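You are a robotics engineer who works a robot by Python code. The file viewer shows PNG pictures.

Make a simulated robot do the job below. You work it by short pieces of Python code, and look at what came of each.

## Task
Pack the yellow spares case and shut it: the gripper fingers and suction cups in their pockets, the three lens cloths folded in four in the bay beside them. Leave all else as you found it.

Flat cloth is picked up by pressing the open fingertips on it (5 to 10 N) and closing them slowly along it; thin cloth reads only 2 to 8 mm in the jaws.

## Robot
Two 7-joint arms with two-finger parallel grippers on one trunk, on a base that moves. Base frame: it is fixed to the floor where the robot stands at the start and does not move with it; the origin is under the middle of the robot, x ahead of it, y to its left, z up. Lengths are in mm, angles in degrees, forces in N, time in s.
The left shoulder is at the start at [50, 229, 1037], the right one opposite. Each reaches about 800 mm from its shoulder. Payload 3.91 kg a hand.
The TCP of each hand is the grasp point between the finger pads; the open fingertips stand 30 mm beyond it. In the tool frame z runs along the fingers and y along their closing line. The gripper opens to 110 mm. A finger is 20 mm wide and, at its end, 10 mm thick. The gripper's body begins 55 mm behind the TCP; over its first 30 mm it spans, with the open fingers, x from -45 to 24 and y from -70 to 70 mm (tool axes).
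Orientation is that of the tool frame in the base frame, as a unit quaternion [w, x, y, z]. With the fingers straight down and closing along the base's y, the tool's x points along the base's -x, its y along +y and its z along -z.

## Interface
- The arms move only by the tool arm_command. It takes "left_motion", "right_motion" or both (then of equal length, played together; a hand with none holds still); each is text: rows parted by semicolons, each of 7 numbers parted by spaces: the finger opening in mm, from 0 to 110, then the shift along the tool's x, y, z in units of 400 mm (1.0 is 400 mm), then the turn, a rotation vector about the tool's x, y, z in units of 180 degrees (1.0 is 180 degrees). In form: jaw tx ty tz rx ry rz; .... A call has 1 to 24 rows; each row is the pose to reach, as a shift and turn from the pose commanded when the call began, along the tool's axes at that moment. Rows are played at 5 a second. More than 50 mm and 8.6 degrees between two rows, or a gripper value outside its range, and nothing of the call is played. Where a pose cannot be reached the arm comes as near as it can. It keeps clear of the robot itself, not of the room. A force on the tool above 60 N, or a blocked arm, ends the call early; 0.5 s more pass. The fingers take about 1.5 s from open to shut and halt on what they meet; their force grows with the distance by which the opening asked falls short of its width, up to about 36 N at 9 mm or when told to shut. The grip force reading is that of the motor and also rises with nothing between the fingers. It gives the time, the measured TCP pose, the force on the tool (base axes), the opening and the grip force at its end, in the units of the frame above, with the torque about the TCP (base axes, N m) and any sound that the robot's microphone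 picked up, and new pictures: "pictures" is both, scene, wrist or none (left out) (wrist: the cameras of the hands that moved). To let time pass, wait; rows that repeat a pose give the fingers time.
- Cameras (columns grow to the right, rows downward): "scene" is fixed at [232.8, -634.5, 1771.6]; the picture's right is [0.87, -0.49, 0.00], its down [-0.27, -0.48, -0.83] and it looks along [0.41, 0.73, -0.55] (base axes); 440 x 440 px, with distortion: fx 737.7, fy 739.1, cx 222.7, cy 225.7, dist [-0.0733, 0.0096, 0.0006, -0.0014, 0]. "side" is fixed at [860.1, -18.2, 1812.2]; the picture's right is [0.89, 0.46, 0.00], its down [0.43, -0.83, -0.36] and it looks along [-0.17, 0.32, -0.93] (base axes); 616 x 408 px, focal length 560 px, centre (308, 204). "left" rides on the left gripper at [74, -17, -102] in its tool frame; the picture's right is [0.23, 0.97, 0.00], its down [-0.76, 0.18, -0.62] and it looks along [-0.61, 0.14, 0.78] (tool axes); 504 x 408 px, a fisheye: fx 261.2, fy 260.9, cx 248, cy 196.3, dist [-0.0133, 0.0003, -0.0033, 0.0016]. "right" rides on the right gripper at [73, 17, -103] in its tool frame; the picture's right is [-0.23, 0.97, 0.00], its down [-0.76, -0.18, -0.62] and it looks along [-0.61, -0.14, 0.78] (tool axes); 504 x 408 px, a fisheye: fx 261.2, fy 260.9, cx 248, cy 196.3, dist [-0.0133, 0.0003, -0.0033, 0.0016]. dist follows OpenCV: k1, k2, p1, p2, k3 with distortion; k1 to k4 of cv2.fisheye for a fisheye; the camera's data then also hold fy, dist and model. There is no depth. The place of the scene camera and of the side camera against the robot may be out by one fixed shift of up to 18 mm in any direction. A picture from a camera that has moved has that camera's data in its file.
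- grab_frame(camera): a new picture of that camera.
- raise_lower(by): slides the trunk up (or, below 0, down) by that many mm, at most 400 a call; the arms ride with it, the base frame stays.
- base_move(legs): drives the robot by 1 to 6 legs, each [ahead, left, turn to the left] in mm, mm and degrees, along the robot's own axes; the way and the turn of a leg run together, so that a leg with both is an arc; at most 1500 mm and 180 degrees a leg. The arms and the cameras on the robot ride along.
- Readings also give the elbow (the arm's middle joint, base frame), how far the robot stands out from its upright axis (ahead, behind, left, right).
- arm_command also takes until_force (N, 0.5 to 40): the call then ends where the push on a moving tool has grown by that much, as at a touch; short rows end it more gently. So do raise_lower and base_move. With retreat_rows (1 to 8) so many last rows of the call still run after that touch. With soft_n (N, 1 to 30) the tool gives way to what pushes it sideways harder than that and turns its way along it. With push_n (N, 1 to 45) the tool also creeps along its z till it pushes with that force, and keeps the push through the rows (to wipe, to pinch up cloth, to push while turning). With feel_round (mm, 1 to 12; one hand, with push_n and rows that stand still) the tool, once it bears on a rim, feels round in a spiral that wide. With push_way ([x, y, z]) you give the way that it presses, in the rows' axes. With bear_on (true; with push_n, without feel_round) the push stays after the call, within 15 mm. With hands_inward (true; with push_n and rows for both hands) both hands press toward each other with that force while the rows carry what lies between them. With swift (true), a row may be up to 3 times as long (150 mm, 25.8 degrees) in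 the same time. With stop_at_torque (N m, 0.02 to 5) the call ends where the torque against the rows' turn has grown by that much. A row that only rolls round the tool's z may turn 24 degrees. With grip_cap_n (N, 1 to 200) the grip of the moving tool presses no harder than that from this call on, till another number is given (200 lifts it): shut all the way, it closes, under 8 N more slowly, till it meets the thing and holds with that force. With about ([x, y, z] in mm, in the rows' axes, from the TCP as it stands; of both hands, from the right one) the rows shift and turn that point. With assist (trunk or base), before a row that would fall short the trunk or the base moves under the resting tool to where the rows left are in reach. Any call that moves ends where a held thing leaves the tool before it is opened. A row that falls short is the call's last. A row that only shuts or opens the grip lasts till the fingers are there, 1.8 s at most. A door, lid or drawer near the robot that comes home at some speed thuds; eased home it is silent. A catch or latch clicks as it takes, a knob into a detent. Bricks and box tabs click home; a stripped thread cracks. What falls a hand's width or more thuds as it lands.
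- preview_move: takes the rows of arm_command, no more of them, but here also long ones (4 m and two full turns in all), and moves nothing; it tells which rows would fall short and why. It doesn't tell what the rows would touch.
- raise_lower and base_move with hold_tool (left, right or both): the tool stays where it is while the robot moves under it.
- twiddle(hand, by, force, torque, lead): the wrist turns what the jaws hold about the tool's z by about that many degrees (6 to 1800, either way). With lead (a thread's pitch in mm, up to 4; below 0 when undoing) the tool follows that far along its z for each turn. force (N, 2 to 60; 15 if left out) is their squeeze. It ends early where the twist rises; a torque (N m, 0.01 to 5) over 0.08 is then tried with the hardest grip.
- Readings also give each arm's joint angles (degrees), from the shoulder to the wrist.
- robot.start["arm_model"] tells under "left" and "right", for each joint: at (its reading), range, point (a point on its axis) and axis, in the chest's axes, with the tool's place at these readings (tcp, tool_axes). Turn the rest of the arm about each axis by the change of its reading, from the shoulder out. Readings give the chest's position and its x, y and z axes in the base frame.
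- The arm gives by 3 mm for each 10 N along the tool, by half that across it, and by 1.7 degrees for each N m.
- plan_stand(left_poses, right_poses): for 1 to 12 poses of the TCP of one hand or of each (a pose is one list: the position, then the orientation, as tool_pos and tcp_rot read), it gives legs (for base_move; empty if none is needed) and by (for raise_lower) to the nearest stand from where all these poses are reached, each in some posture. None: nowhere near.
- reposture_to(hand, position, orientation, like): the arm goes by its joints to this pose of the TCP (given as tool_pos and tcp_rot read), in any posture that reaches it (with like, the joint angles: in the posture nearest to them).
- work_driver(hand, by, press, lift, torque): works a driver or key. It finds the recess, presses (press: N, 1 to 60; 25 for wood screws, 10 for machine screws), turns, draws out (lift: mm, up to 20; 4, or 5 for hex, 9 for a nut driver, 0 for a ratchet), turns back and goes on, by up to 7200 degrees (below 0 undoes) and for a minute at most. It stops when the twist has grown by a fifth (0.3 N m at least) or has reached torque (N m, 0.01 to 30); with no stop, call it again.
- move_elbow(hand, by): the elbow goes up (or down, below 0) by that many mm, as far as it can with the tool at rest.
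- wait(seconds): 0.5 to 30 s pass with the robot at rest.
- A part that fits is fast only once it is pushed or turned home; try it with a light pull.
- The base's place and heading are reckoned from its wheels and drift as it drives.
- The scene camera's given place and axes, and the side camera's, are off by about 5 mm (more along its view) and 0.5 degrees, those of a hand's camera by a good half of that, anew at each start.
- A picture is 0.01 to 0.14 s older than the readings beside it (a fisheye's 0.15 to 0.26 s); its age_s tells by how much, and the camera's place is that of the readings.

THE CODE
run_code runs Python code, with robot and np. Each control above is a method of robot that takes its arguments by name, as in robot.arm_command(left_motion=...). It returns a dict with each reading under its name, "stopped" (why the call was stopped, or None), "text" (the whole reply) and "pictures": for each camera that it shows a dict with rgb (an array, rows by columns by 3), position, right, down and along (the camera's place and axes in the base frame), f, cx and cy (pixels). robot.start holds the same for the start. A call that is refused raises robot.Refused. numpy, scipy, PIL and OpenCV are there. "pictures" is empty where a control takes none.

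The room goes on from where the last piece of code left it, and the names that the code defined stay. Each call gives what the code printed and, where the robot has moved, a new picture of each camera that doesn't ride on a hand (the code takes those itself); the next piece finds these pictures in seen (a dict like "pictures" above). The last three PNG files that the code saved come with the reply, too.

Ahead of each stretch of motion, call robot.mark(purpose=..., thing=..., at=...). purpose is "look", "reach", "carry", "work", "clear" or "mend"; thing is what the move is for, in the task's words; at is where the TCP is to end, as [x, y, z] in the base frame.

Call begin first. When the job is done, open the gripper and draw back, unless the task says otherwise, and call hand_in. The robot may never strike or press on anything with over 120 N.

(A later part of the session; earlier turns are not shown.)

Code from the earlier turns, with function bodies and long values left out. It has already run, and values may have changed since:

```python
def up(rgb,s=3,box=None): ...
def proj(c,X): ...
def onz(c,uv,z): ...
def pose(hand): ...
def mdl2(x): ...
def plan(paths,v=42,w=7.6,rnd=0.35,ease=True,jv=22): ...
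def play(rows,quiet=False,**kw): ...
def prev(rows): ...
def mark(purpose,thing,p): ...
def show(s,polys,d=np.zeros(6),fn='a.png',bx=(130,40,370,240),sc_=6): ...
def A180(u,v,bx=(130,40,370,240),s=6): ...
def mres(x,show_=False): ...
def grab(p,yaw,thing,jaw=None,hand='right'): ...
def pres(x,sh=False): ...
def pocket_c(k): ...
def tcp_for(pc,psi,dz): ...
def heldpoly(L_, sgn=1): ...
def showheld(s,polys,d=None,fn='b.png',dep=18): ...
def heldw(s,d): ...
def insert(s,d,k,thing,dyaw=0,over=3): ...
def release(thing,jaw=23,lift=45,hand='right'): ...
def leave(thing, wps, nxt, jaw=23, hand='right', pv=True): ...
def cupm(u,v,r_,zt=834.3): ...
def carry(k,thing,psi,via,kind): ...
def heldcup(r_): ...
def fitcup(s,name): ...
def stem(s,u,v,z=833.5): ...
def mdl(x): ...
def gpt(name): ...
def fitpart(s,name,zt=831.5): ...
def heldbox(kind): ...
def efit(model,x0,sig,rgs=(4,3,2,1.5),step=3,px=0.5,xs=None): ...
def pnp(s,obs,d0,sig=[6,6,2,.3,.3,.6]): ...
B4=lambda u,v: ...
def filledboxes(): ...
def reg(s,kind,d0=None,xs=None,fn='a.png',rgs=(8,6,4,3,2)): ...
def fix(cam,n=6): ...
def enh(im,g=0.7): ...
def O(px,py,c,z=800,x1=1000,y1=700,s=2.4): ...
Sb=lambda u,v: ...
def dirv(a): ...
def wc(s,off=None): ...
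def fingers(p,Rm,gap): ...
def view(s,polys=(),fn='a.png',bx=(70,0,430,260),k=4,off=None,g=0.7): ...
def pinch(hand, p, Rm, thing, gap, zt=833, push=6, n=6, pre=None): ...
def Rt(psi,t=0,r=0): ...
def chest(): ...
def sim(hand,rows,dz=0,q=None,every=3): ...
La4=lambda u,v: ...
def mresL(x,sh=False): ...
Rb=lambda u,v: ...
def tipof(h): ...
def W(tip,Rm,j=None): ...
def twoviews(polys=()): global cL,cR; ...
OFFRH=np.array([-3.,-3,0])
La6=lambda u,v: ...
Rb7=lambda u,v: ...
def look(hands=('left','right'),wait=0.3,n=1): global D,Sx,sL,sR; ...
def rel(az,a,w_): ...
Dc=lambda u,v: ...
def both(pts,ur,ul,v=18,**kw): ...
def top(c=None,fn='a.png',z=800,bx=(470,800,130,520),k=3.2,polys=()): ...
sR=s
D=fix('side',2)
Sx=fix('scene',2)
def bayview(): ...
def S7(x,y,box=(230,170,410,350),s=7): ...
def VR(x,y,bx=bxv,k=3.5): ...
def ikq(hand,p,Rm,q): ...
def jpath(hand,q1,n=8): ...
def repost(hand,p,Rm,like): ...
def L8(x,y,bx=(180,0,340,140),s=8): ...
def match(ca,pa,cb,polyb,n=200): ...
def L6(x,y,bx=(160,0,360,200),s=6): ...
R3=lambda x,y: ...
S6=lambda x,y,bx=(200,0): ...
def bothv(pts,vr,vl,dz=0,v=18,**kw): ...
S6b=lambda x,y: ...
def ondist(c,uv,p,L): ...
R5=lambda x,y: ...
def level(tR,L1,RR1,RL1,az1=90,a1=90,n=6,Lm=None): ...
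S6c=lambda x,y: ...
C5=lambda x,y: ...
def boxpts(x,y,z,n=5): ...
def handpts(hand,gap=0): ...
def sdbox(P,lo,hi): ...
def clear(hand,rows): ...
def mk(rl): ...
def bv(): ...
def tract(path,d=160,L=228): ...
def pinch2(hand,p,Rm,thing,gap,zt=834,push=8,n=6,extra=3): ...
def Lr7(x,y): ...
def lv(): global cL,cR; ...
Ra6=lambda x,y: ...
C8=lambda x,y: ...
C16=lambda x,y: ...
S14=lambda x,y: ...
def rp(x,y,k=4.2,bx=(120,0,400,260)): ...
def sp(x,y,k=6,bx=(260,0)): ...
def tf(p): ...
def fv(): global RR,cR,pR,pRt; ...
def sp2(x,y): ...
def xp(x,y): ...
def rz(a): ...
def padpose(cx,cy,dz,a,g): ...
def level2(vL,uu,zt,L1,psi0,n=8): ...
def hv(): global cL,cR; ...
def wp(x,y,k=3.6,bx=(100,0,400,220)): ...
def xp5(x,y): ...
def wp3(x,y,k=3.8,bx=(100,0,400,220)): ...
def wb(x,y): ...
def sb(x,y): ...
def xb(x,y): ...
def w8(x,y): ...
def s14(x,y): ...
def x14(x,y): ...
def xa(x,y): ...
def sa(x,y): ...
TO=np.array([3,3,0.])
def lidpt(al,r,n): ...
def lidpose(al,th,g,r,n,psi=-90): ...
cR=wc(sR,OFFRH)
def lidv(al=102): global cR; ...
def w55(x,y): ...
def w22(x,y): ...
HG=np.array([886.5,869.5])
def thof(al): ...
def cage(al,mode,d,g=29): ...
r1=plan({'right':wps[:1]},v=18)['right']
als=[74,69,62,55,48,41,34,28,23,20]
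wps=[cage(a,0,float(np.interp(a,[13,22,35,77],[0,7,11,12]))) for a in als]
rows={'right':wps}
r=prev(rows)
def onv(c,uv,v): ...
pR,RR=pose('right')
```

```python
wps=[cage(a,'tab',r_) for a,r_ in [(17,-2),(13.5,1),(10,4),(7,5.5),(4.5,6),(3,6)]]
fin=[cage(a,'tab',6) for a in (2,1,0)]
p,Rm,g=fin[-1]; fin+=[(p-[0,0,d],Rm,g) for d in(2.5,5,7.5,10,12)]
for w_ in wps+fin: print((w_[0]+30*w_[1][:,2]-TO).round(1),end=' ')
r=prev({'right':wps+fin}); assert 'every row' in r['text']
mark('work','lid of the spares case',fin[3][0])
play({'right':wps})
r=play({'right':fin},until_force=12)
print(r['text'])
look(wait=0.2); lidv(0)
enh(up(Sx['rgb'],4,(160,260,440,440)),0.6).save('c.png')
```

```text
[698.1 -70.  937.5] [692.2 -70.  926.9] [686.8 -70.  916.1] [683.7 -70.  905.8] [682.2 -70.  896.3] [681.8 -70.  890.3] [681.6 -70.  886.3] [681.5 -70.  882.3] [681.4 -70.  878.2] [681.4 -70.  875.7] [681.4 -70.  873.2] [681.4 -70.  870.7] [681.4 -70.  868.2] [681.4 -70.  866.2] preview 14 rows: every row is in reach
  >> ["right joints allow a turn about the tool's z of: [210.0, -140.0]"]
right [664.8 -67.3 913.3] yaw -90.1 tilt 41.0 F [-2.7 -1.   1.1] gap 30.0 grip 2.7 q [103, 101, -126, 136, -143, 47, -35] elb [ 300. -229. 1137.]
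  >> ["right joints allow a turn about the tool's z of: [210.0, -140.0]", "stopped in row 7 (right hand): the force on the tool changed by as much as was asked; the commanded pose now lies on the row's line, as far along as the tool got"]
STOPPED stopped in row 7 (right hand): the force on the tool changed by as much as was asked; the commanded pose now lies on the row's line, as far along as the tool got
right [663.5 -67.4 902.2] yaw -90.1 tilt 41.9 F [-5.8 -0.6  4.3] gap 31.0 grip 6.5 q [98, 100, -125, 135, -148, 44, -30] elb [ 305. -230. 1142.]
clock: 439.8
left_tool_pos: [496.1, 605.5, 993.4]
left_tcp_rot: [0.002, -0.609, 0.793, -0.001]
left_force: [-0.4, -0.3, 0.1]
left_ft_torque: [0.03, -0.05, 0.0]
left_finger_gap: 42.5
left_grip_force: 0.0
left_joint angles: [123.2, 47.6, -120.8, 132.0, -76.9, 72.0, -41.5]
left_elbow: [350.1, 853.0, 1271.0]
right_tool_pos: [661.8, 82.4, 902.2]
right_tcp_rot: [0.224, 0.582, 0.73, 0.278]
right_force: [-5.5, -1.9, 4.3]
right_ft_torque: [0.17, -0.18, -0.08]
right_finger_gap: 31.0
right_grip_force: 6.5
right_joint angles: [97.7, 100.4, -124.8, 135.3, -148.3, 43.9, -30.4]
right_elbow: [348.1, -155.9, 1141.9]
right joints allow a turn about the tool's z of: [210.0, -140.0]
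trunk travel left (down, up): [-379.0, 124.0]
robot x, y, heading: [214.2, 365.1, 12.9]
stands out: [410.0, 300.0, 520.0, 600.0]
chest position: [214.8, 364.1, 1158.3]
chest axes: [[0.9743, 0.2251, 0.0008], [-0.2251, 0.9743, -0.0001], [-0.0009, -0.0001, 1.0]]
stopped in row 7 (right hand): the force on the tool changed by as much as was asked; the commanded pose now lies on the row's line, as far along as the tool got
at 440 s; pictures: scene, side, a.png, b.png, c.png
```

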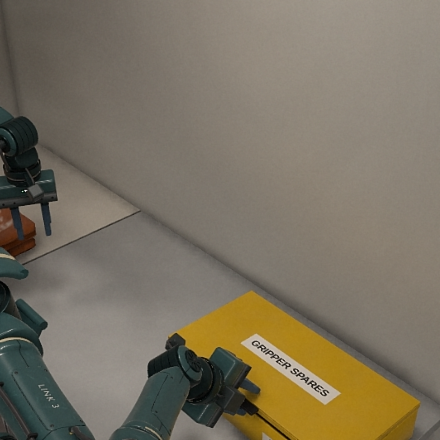

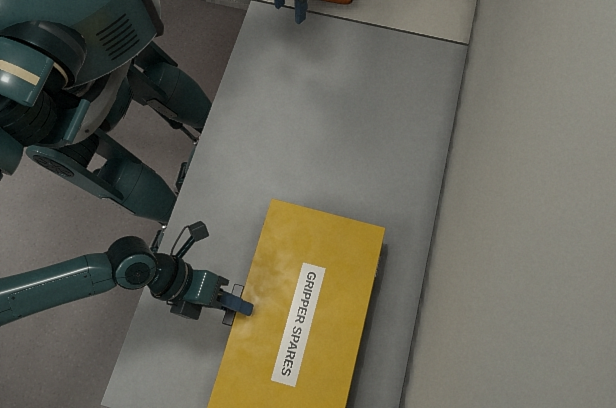

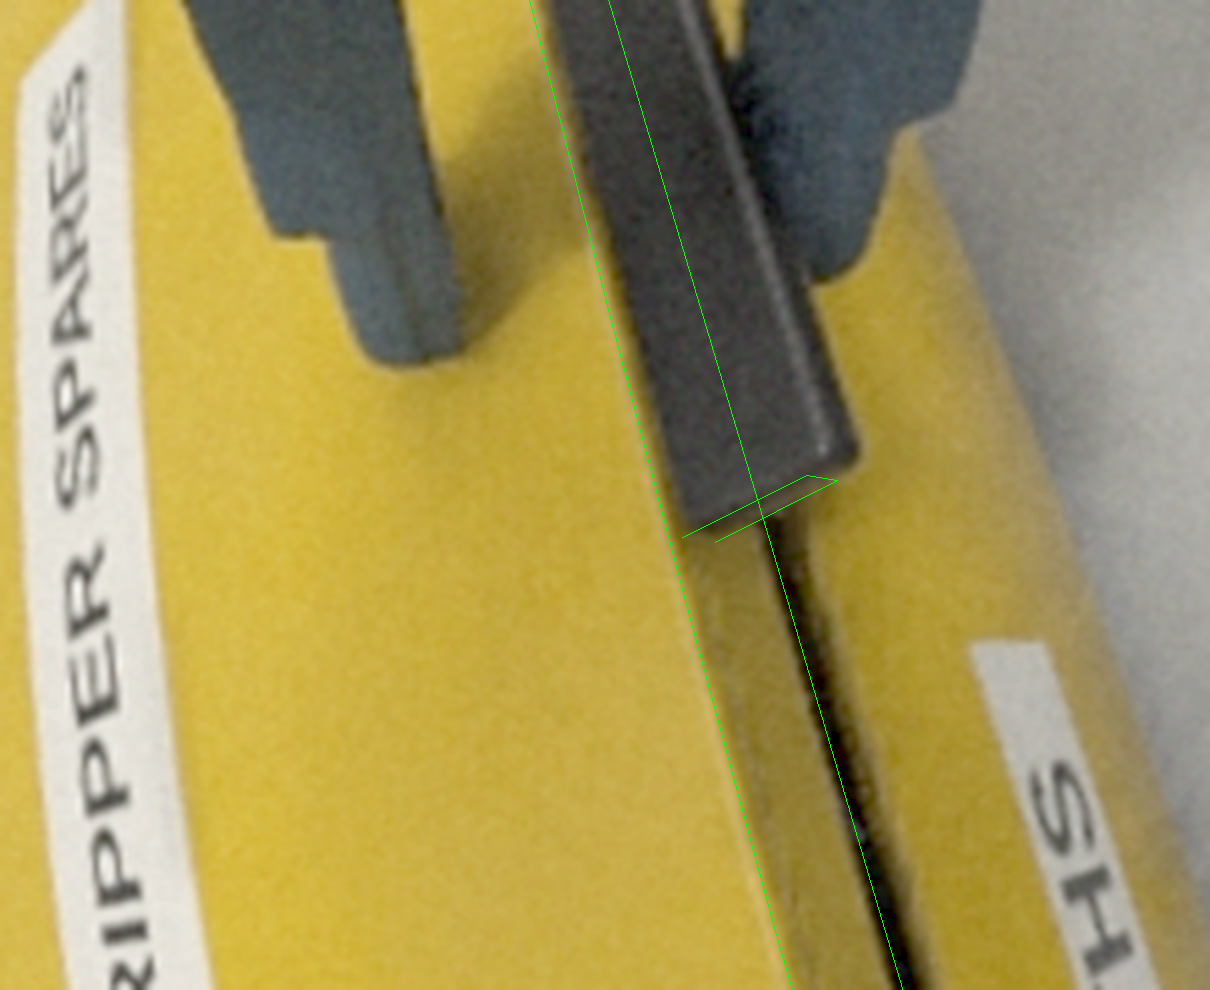

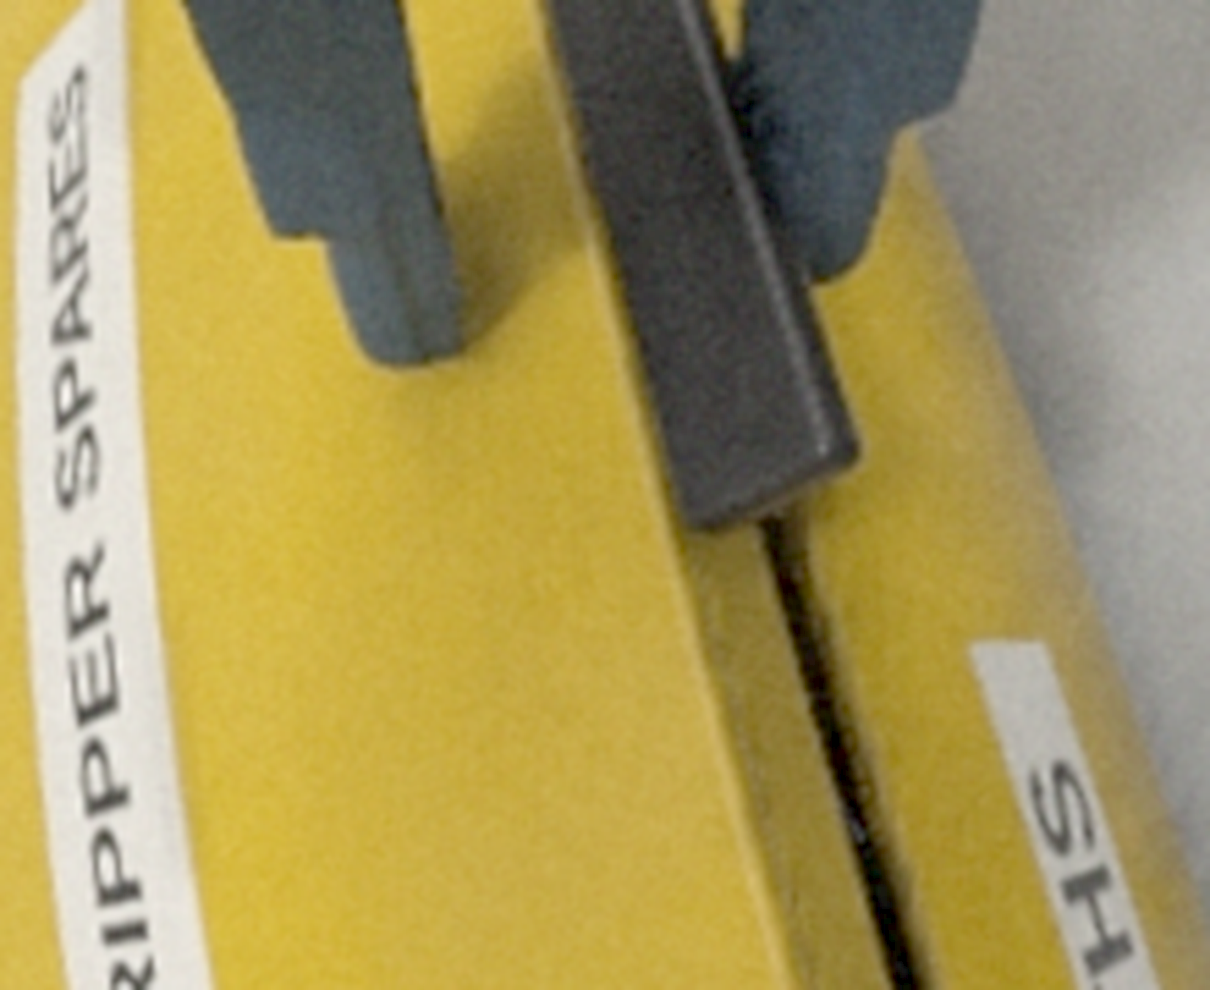

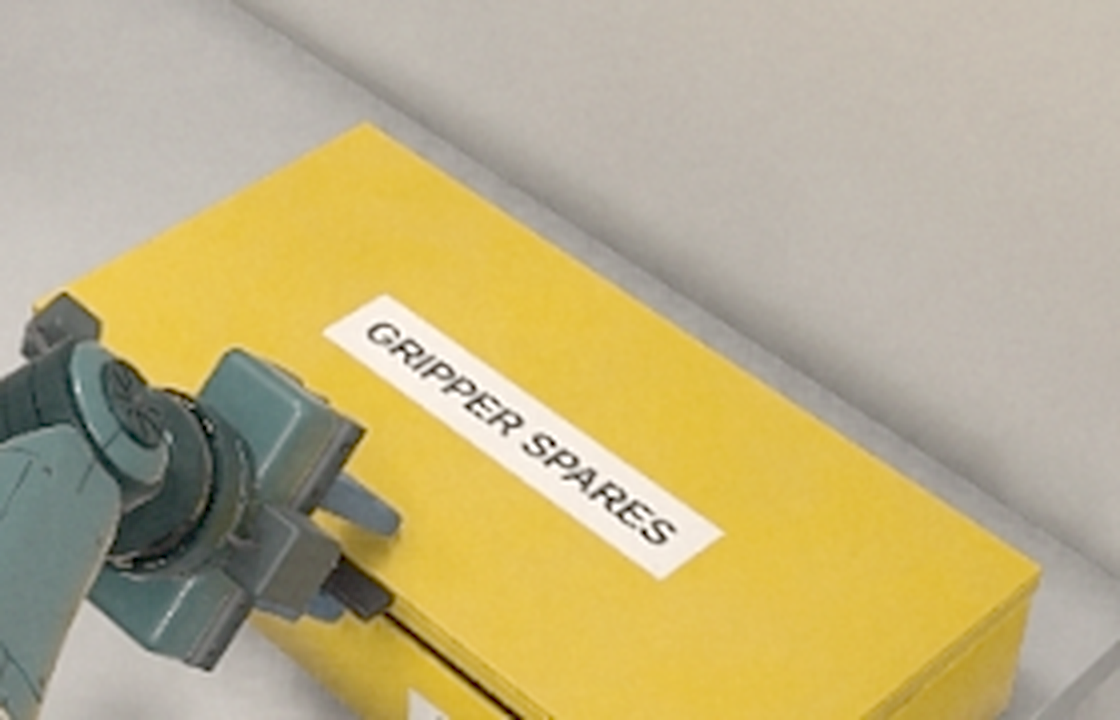

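```python
p,Rm=pose('right'); Rm=Rt(-90,0,-41)
b=p+[-4,0,0]
rows={'right':[(p+[-4,0,0.5],Rm,29)]+[(b-[0,0,d],Rm,29) for d in(2,4,6,8,10,12,14,16)]}
mark('work','lid of the spares case, press shut',b-[0,0,8])
r=play(rows,until_force=22)
look(wait=0.2); lidv(0)
enh(up(Sx['rgb'],4,(160,260,440,440)),0.6).save('c.png')
```

```text
>> ["right joints allow a turn about the tool's z of: [210.0, -140.0]", 'heard: click', "stopped in row 9 (right hand): the force on the tool changed by as much as was asked; the commanded pose now lies on the row's line, as far along as the tool got"]
STOPPED stopped in row 9 (right hand): the force on the tool changed by as much as was asked; the commanded pose now lies on the row's line, as far along as the tool got
right [660.8 -67.4 894.7] yaw -89.8 tilt 41.1 F [-3.7 -1.7  2.9] gap 30.7 grip 5.2 q [96, 100, -125, 135, -149, 43, -30] elb [ 306. -230. 1143.]
at 442 s; pictures: scene, side, a.png, b.png, c.png
```

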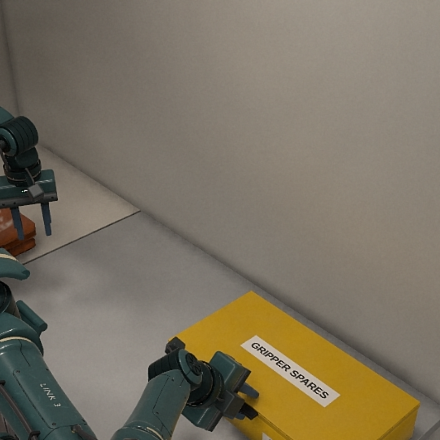

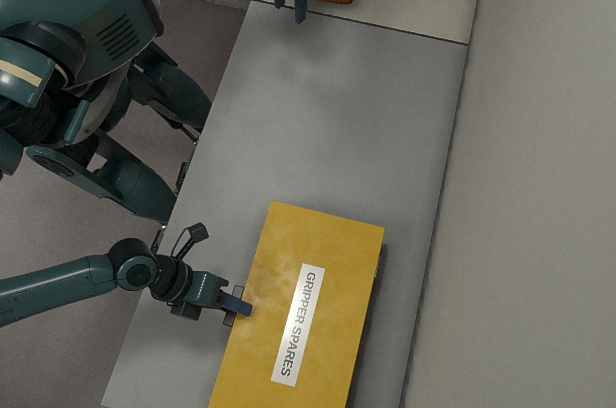

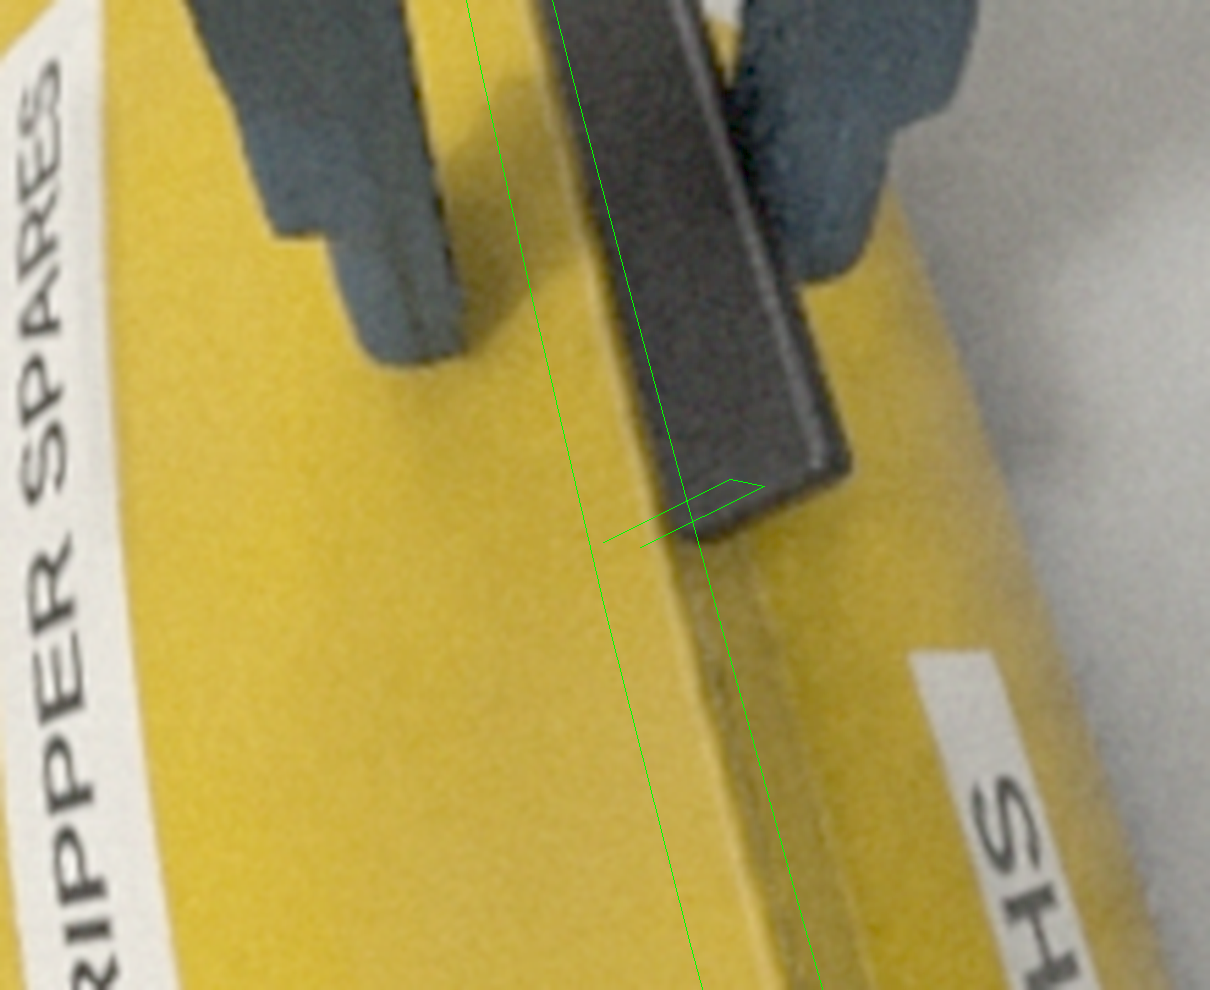

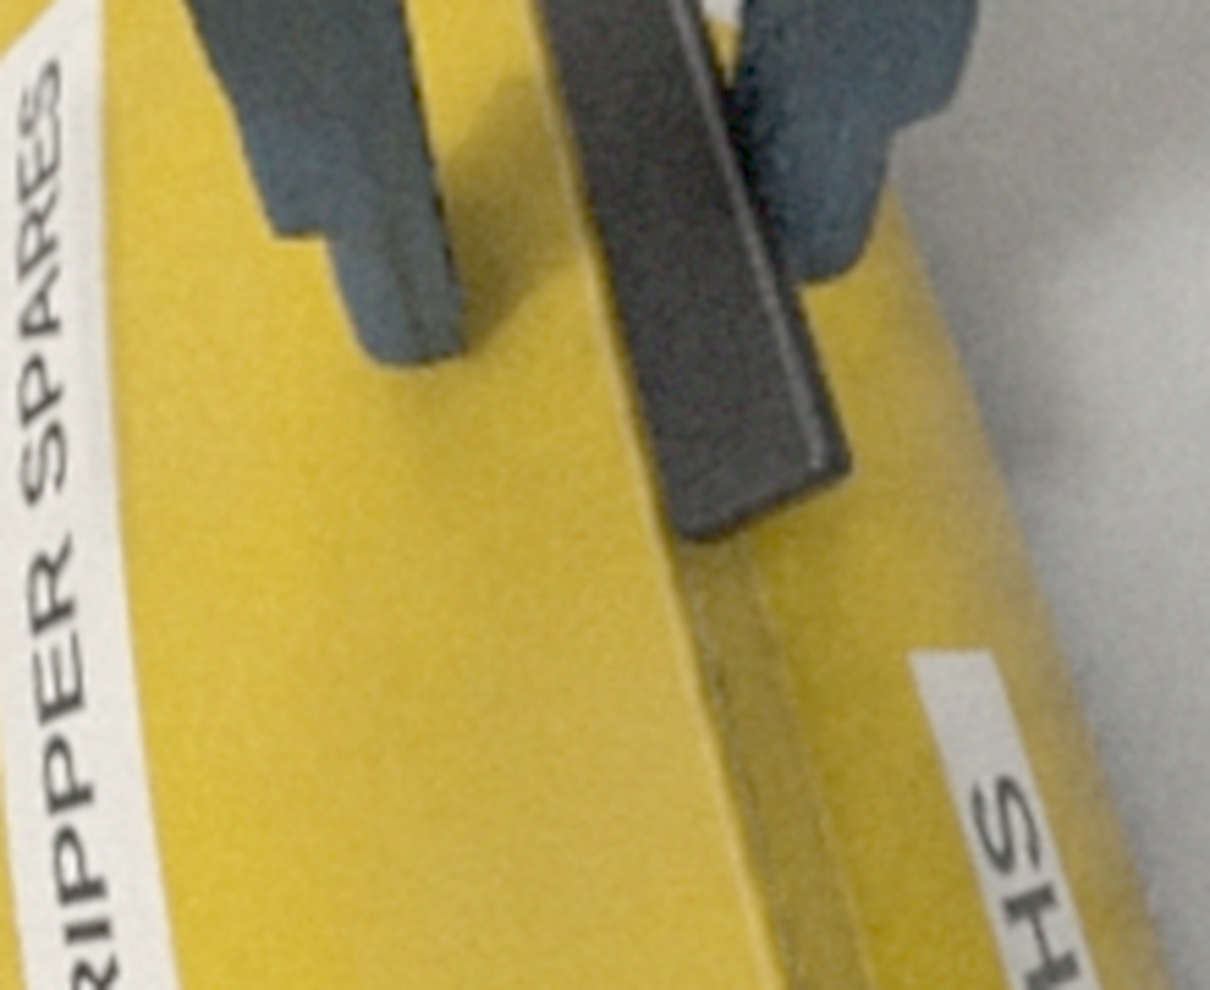

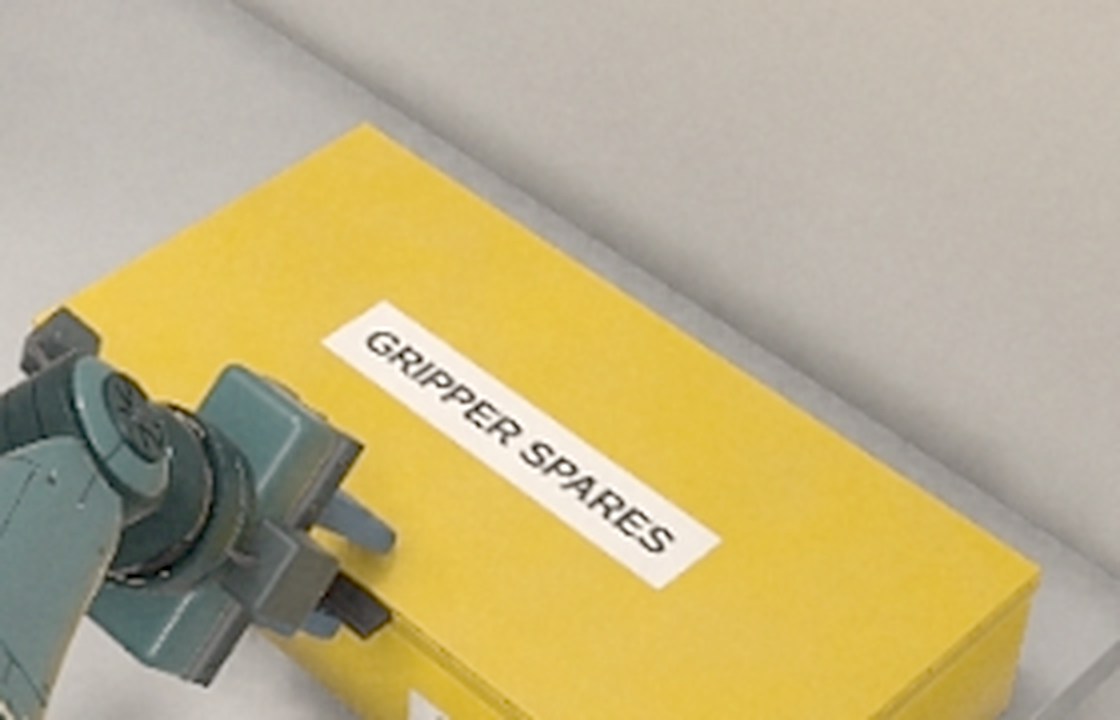

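```python
t0=tipof('right'); Rm=Rt(-90,0,-41)
first=[W(t0+[-1,0,1],Rm,40),W(t0+[-4,0,3],Rm,52)]
wr=[W(t0+[-6,0,5],Rm,56),W(t0+[-30,0,30],Rt(-90,0,-39),60),W([632,-75,955],Rt(-86,0,-22),64),W([618,-90,1000],Rt(-80,0,-6),66)]
rows={'right':first+plan({'right':wr},v=34)['right'][1:]}
sim('right',rows['right'],every=2)
r=prev(rows); assert 'every row' in r['text']
mark('clear','lid of the spares case',rows['right'][-1][0])
play(rows)
look(wait=0.6,n=4)
enh(up(Sx['rgb'],4,(160,260,440,440)),0.6).save('c.png'); view(sR,fn='b.png',off=OFFRH,bx=(0,0,504,300),k=2.5,g=0.6); enh(up(D['rgb'],2),0.6).save('a.png')
```

```text
[660. -67. 896.] 0 [96, 100, -125, 135, -149, 43, -30] elb [ 305. -230. 1143.]
   [648. -67. 907.] 0 [96, 104, -122, 138, -145, 45, -34] elb [ 287. -228. 1142.]
   [626. -72. 954.] 0 [98, 107, -107, 140, -116, 61, -53] elb [ 270. -224. 1142.]
   [619. -81. 999.] 0 [104, 101, -97, 133, -95, 82, -63] elb [ 304. -230. 1147.]
   [ 615.  -91. 1030.] 0 [106, 95, -93, 126, -85, 96, -68] elb [ 336. -233. 1156.]
preview 9 rows: every row is in reach
  >> ["right joints allow a turn about the tool's z of: [240.0, -100.0]"]
right [ 619.5  -90.3 1029.4] yaw -80.0 tilt 4.8 F [-0.1  0.3 -0.1] gap 66.2 grip 0.0 q [102, 93, -89, 125, -85, 96, -68] elb [ 344. -232. 1159.]
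at 445 s; pictures: scene, side, c.png, b.png, a.png
```

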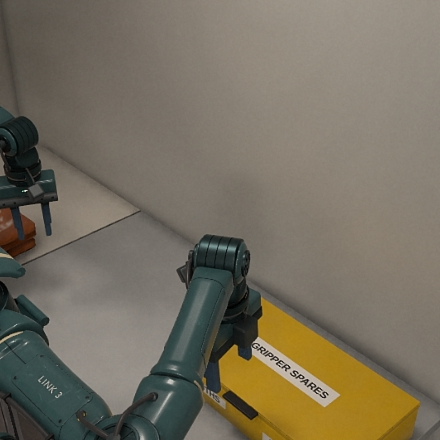

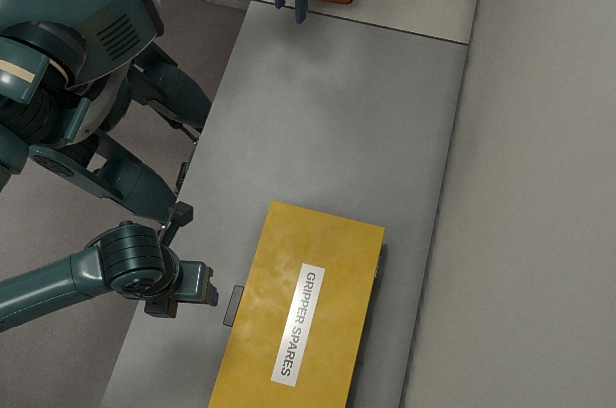

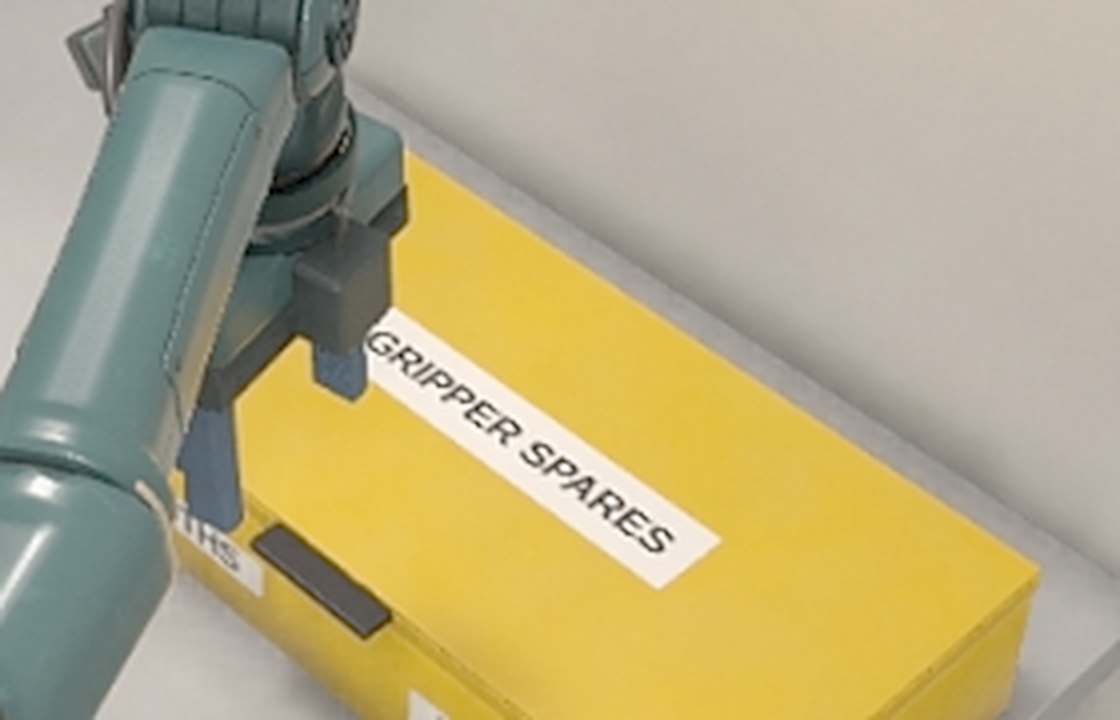

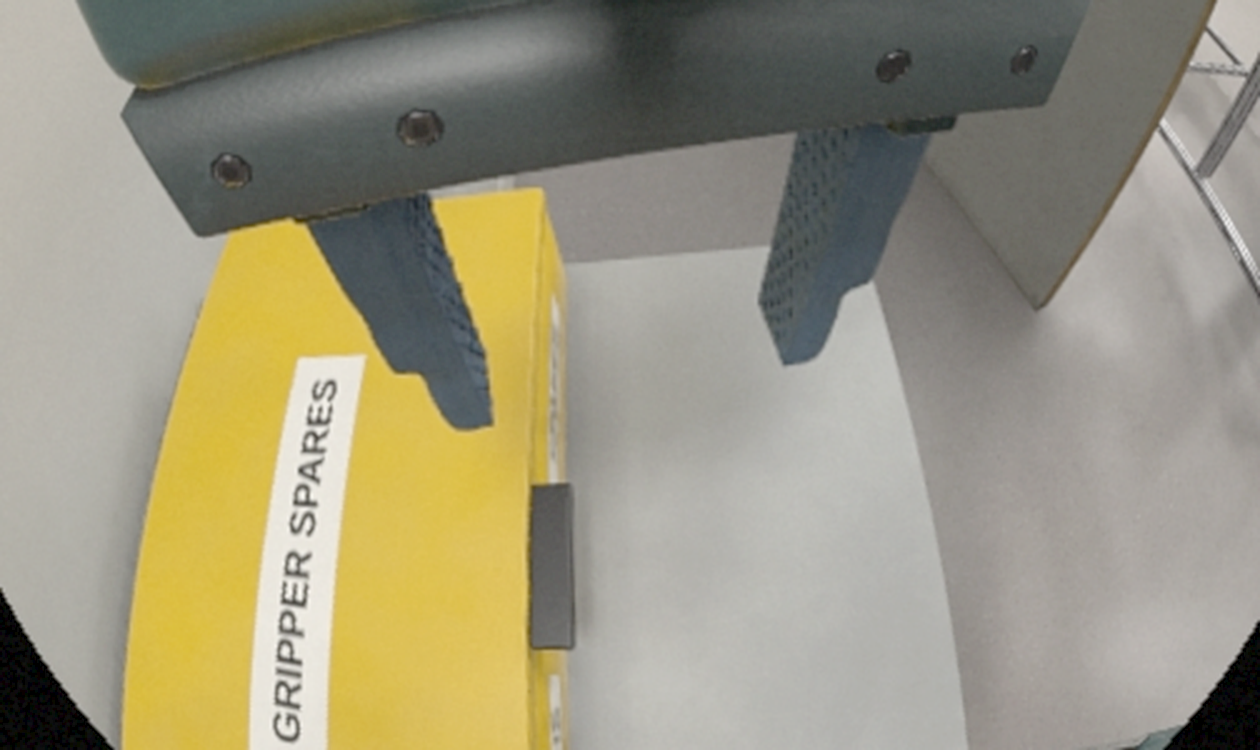

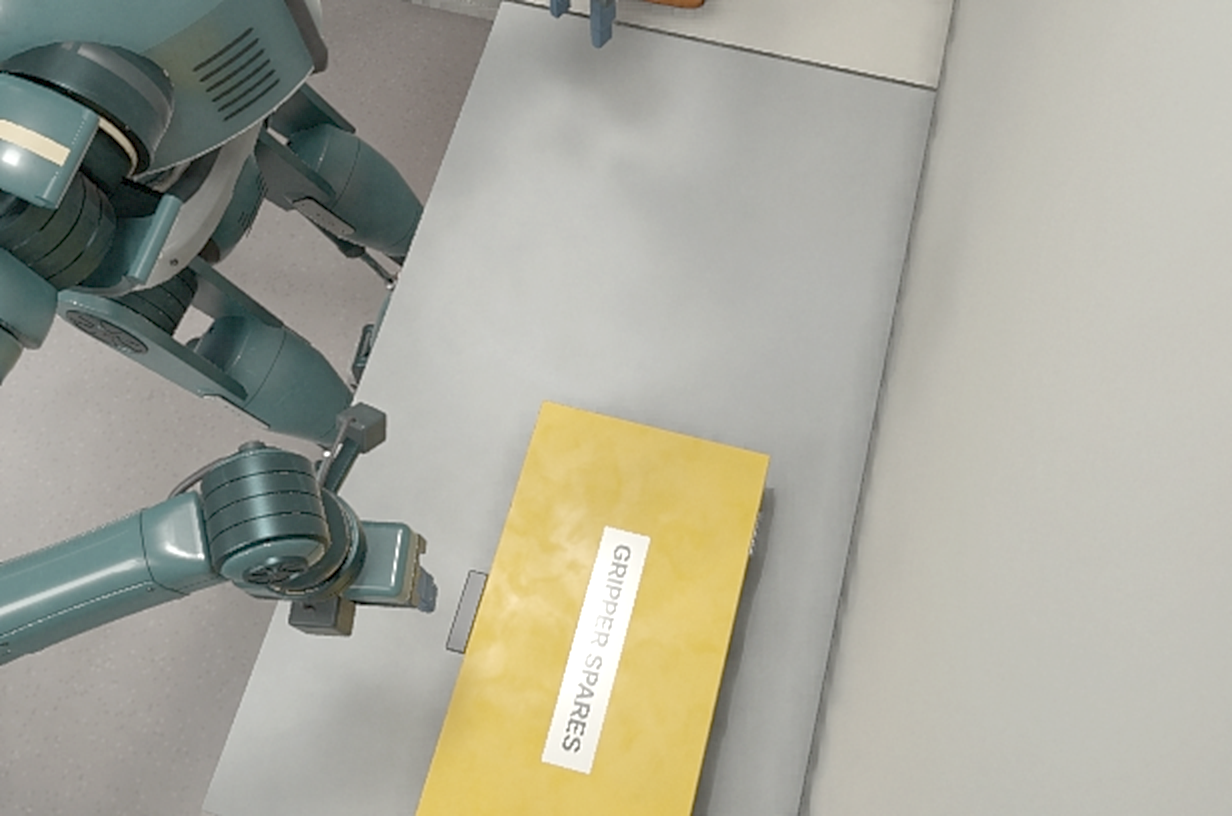

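Request:
hand_in()

```text
Handed in.
```

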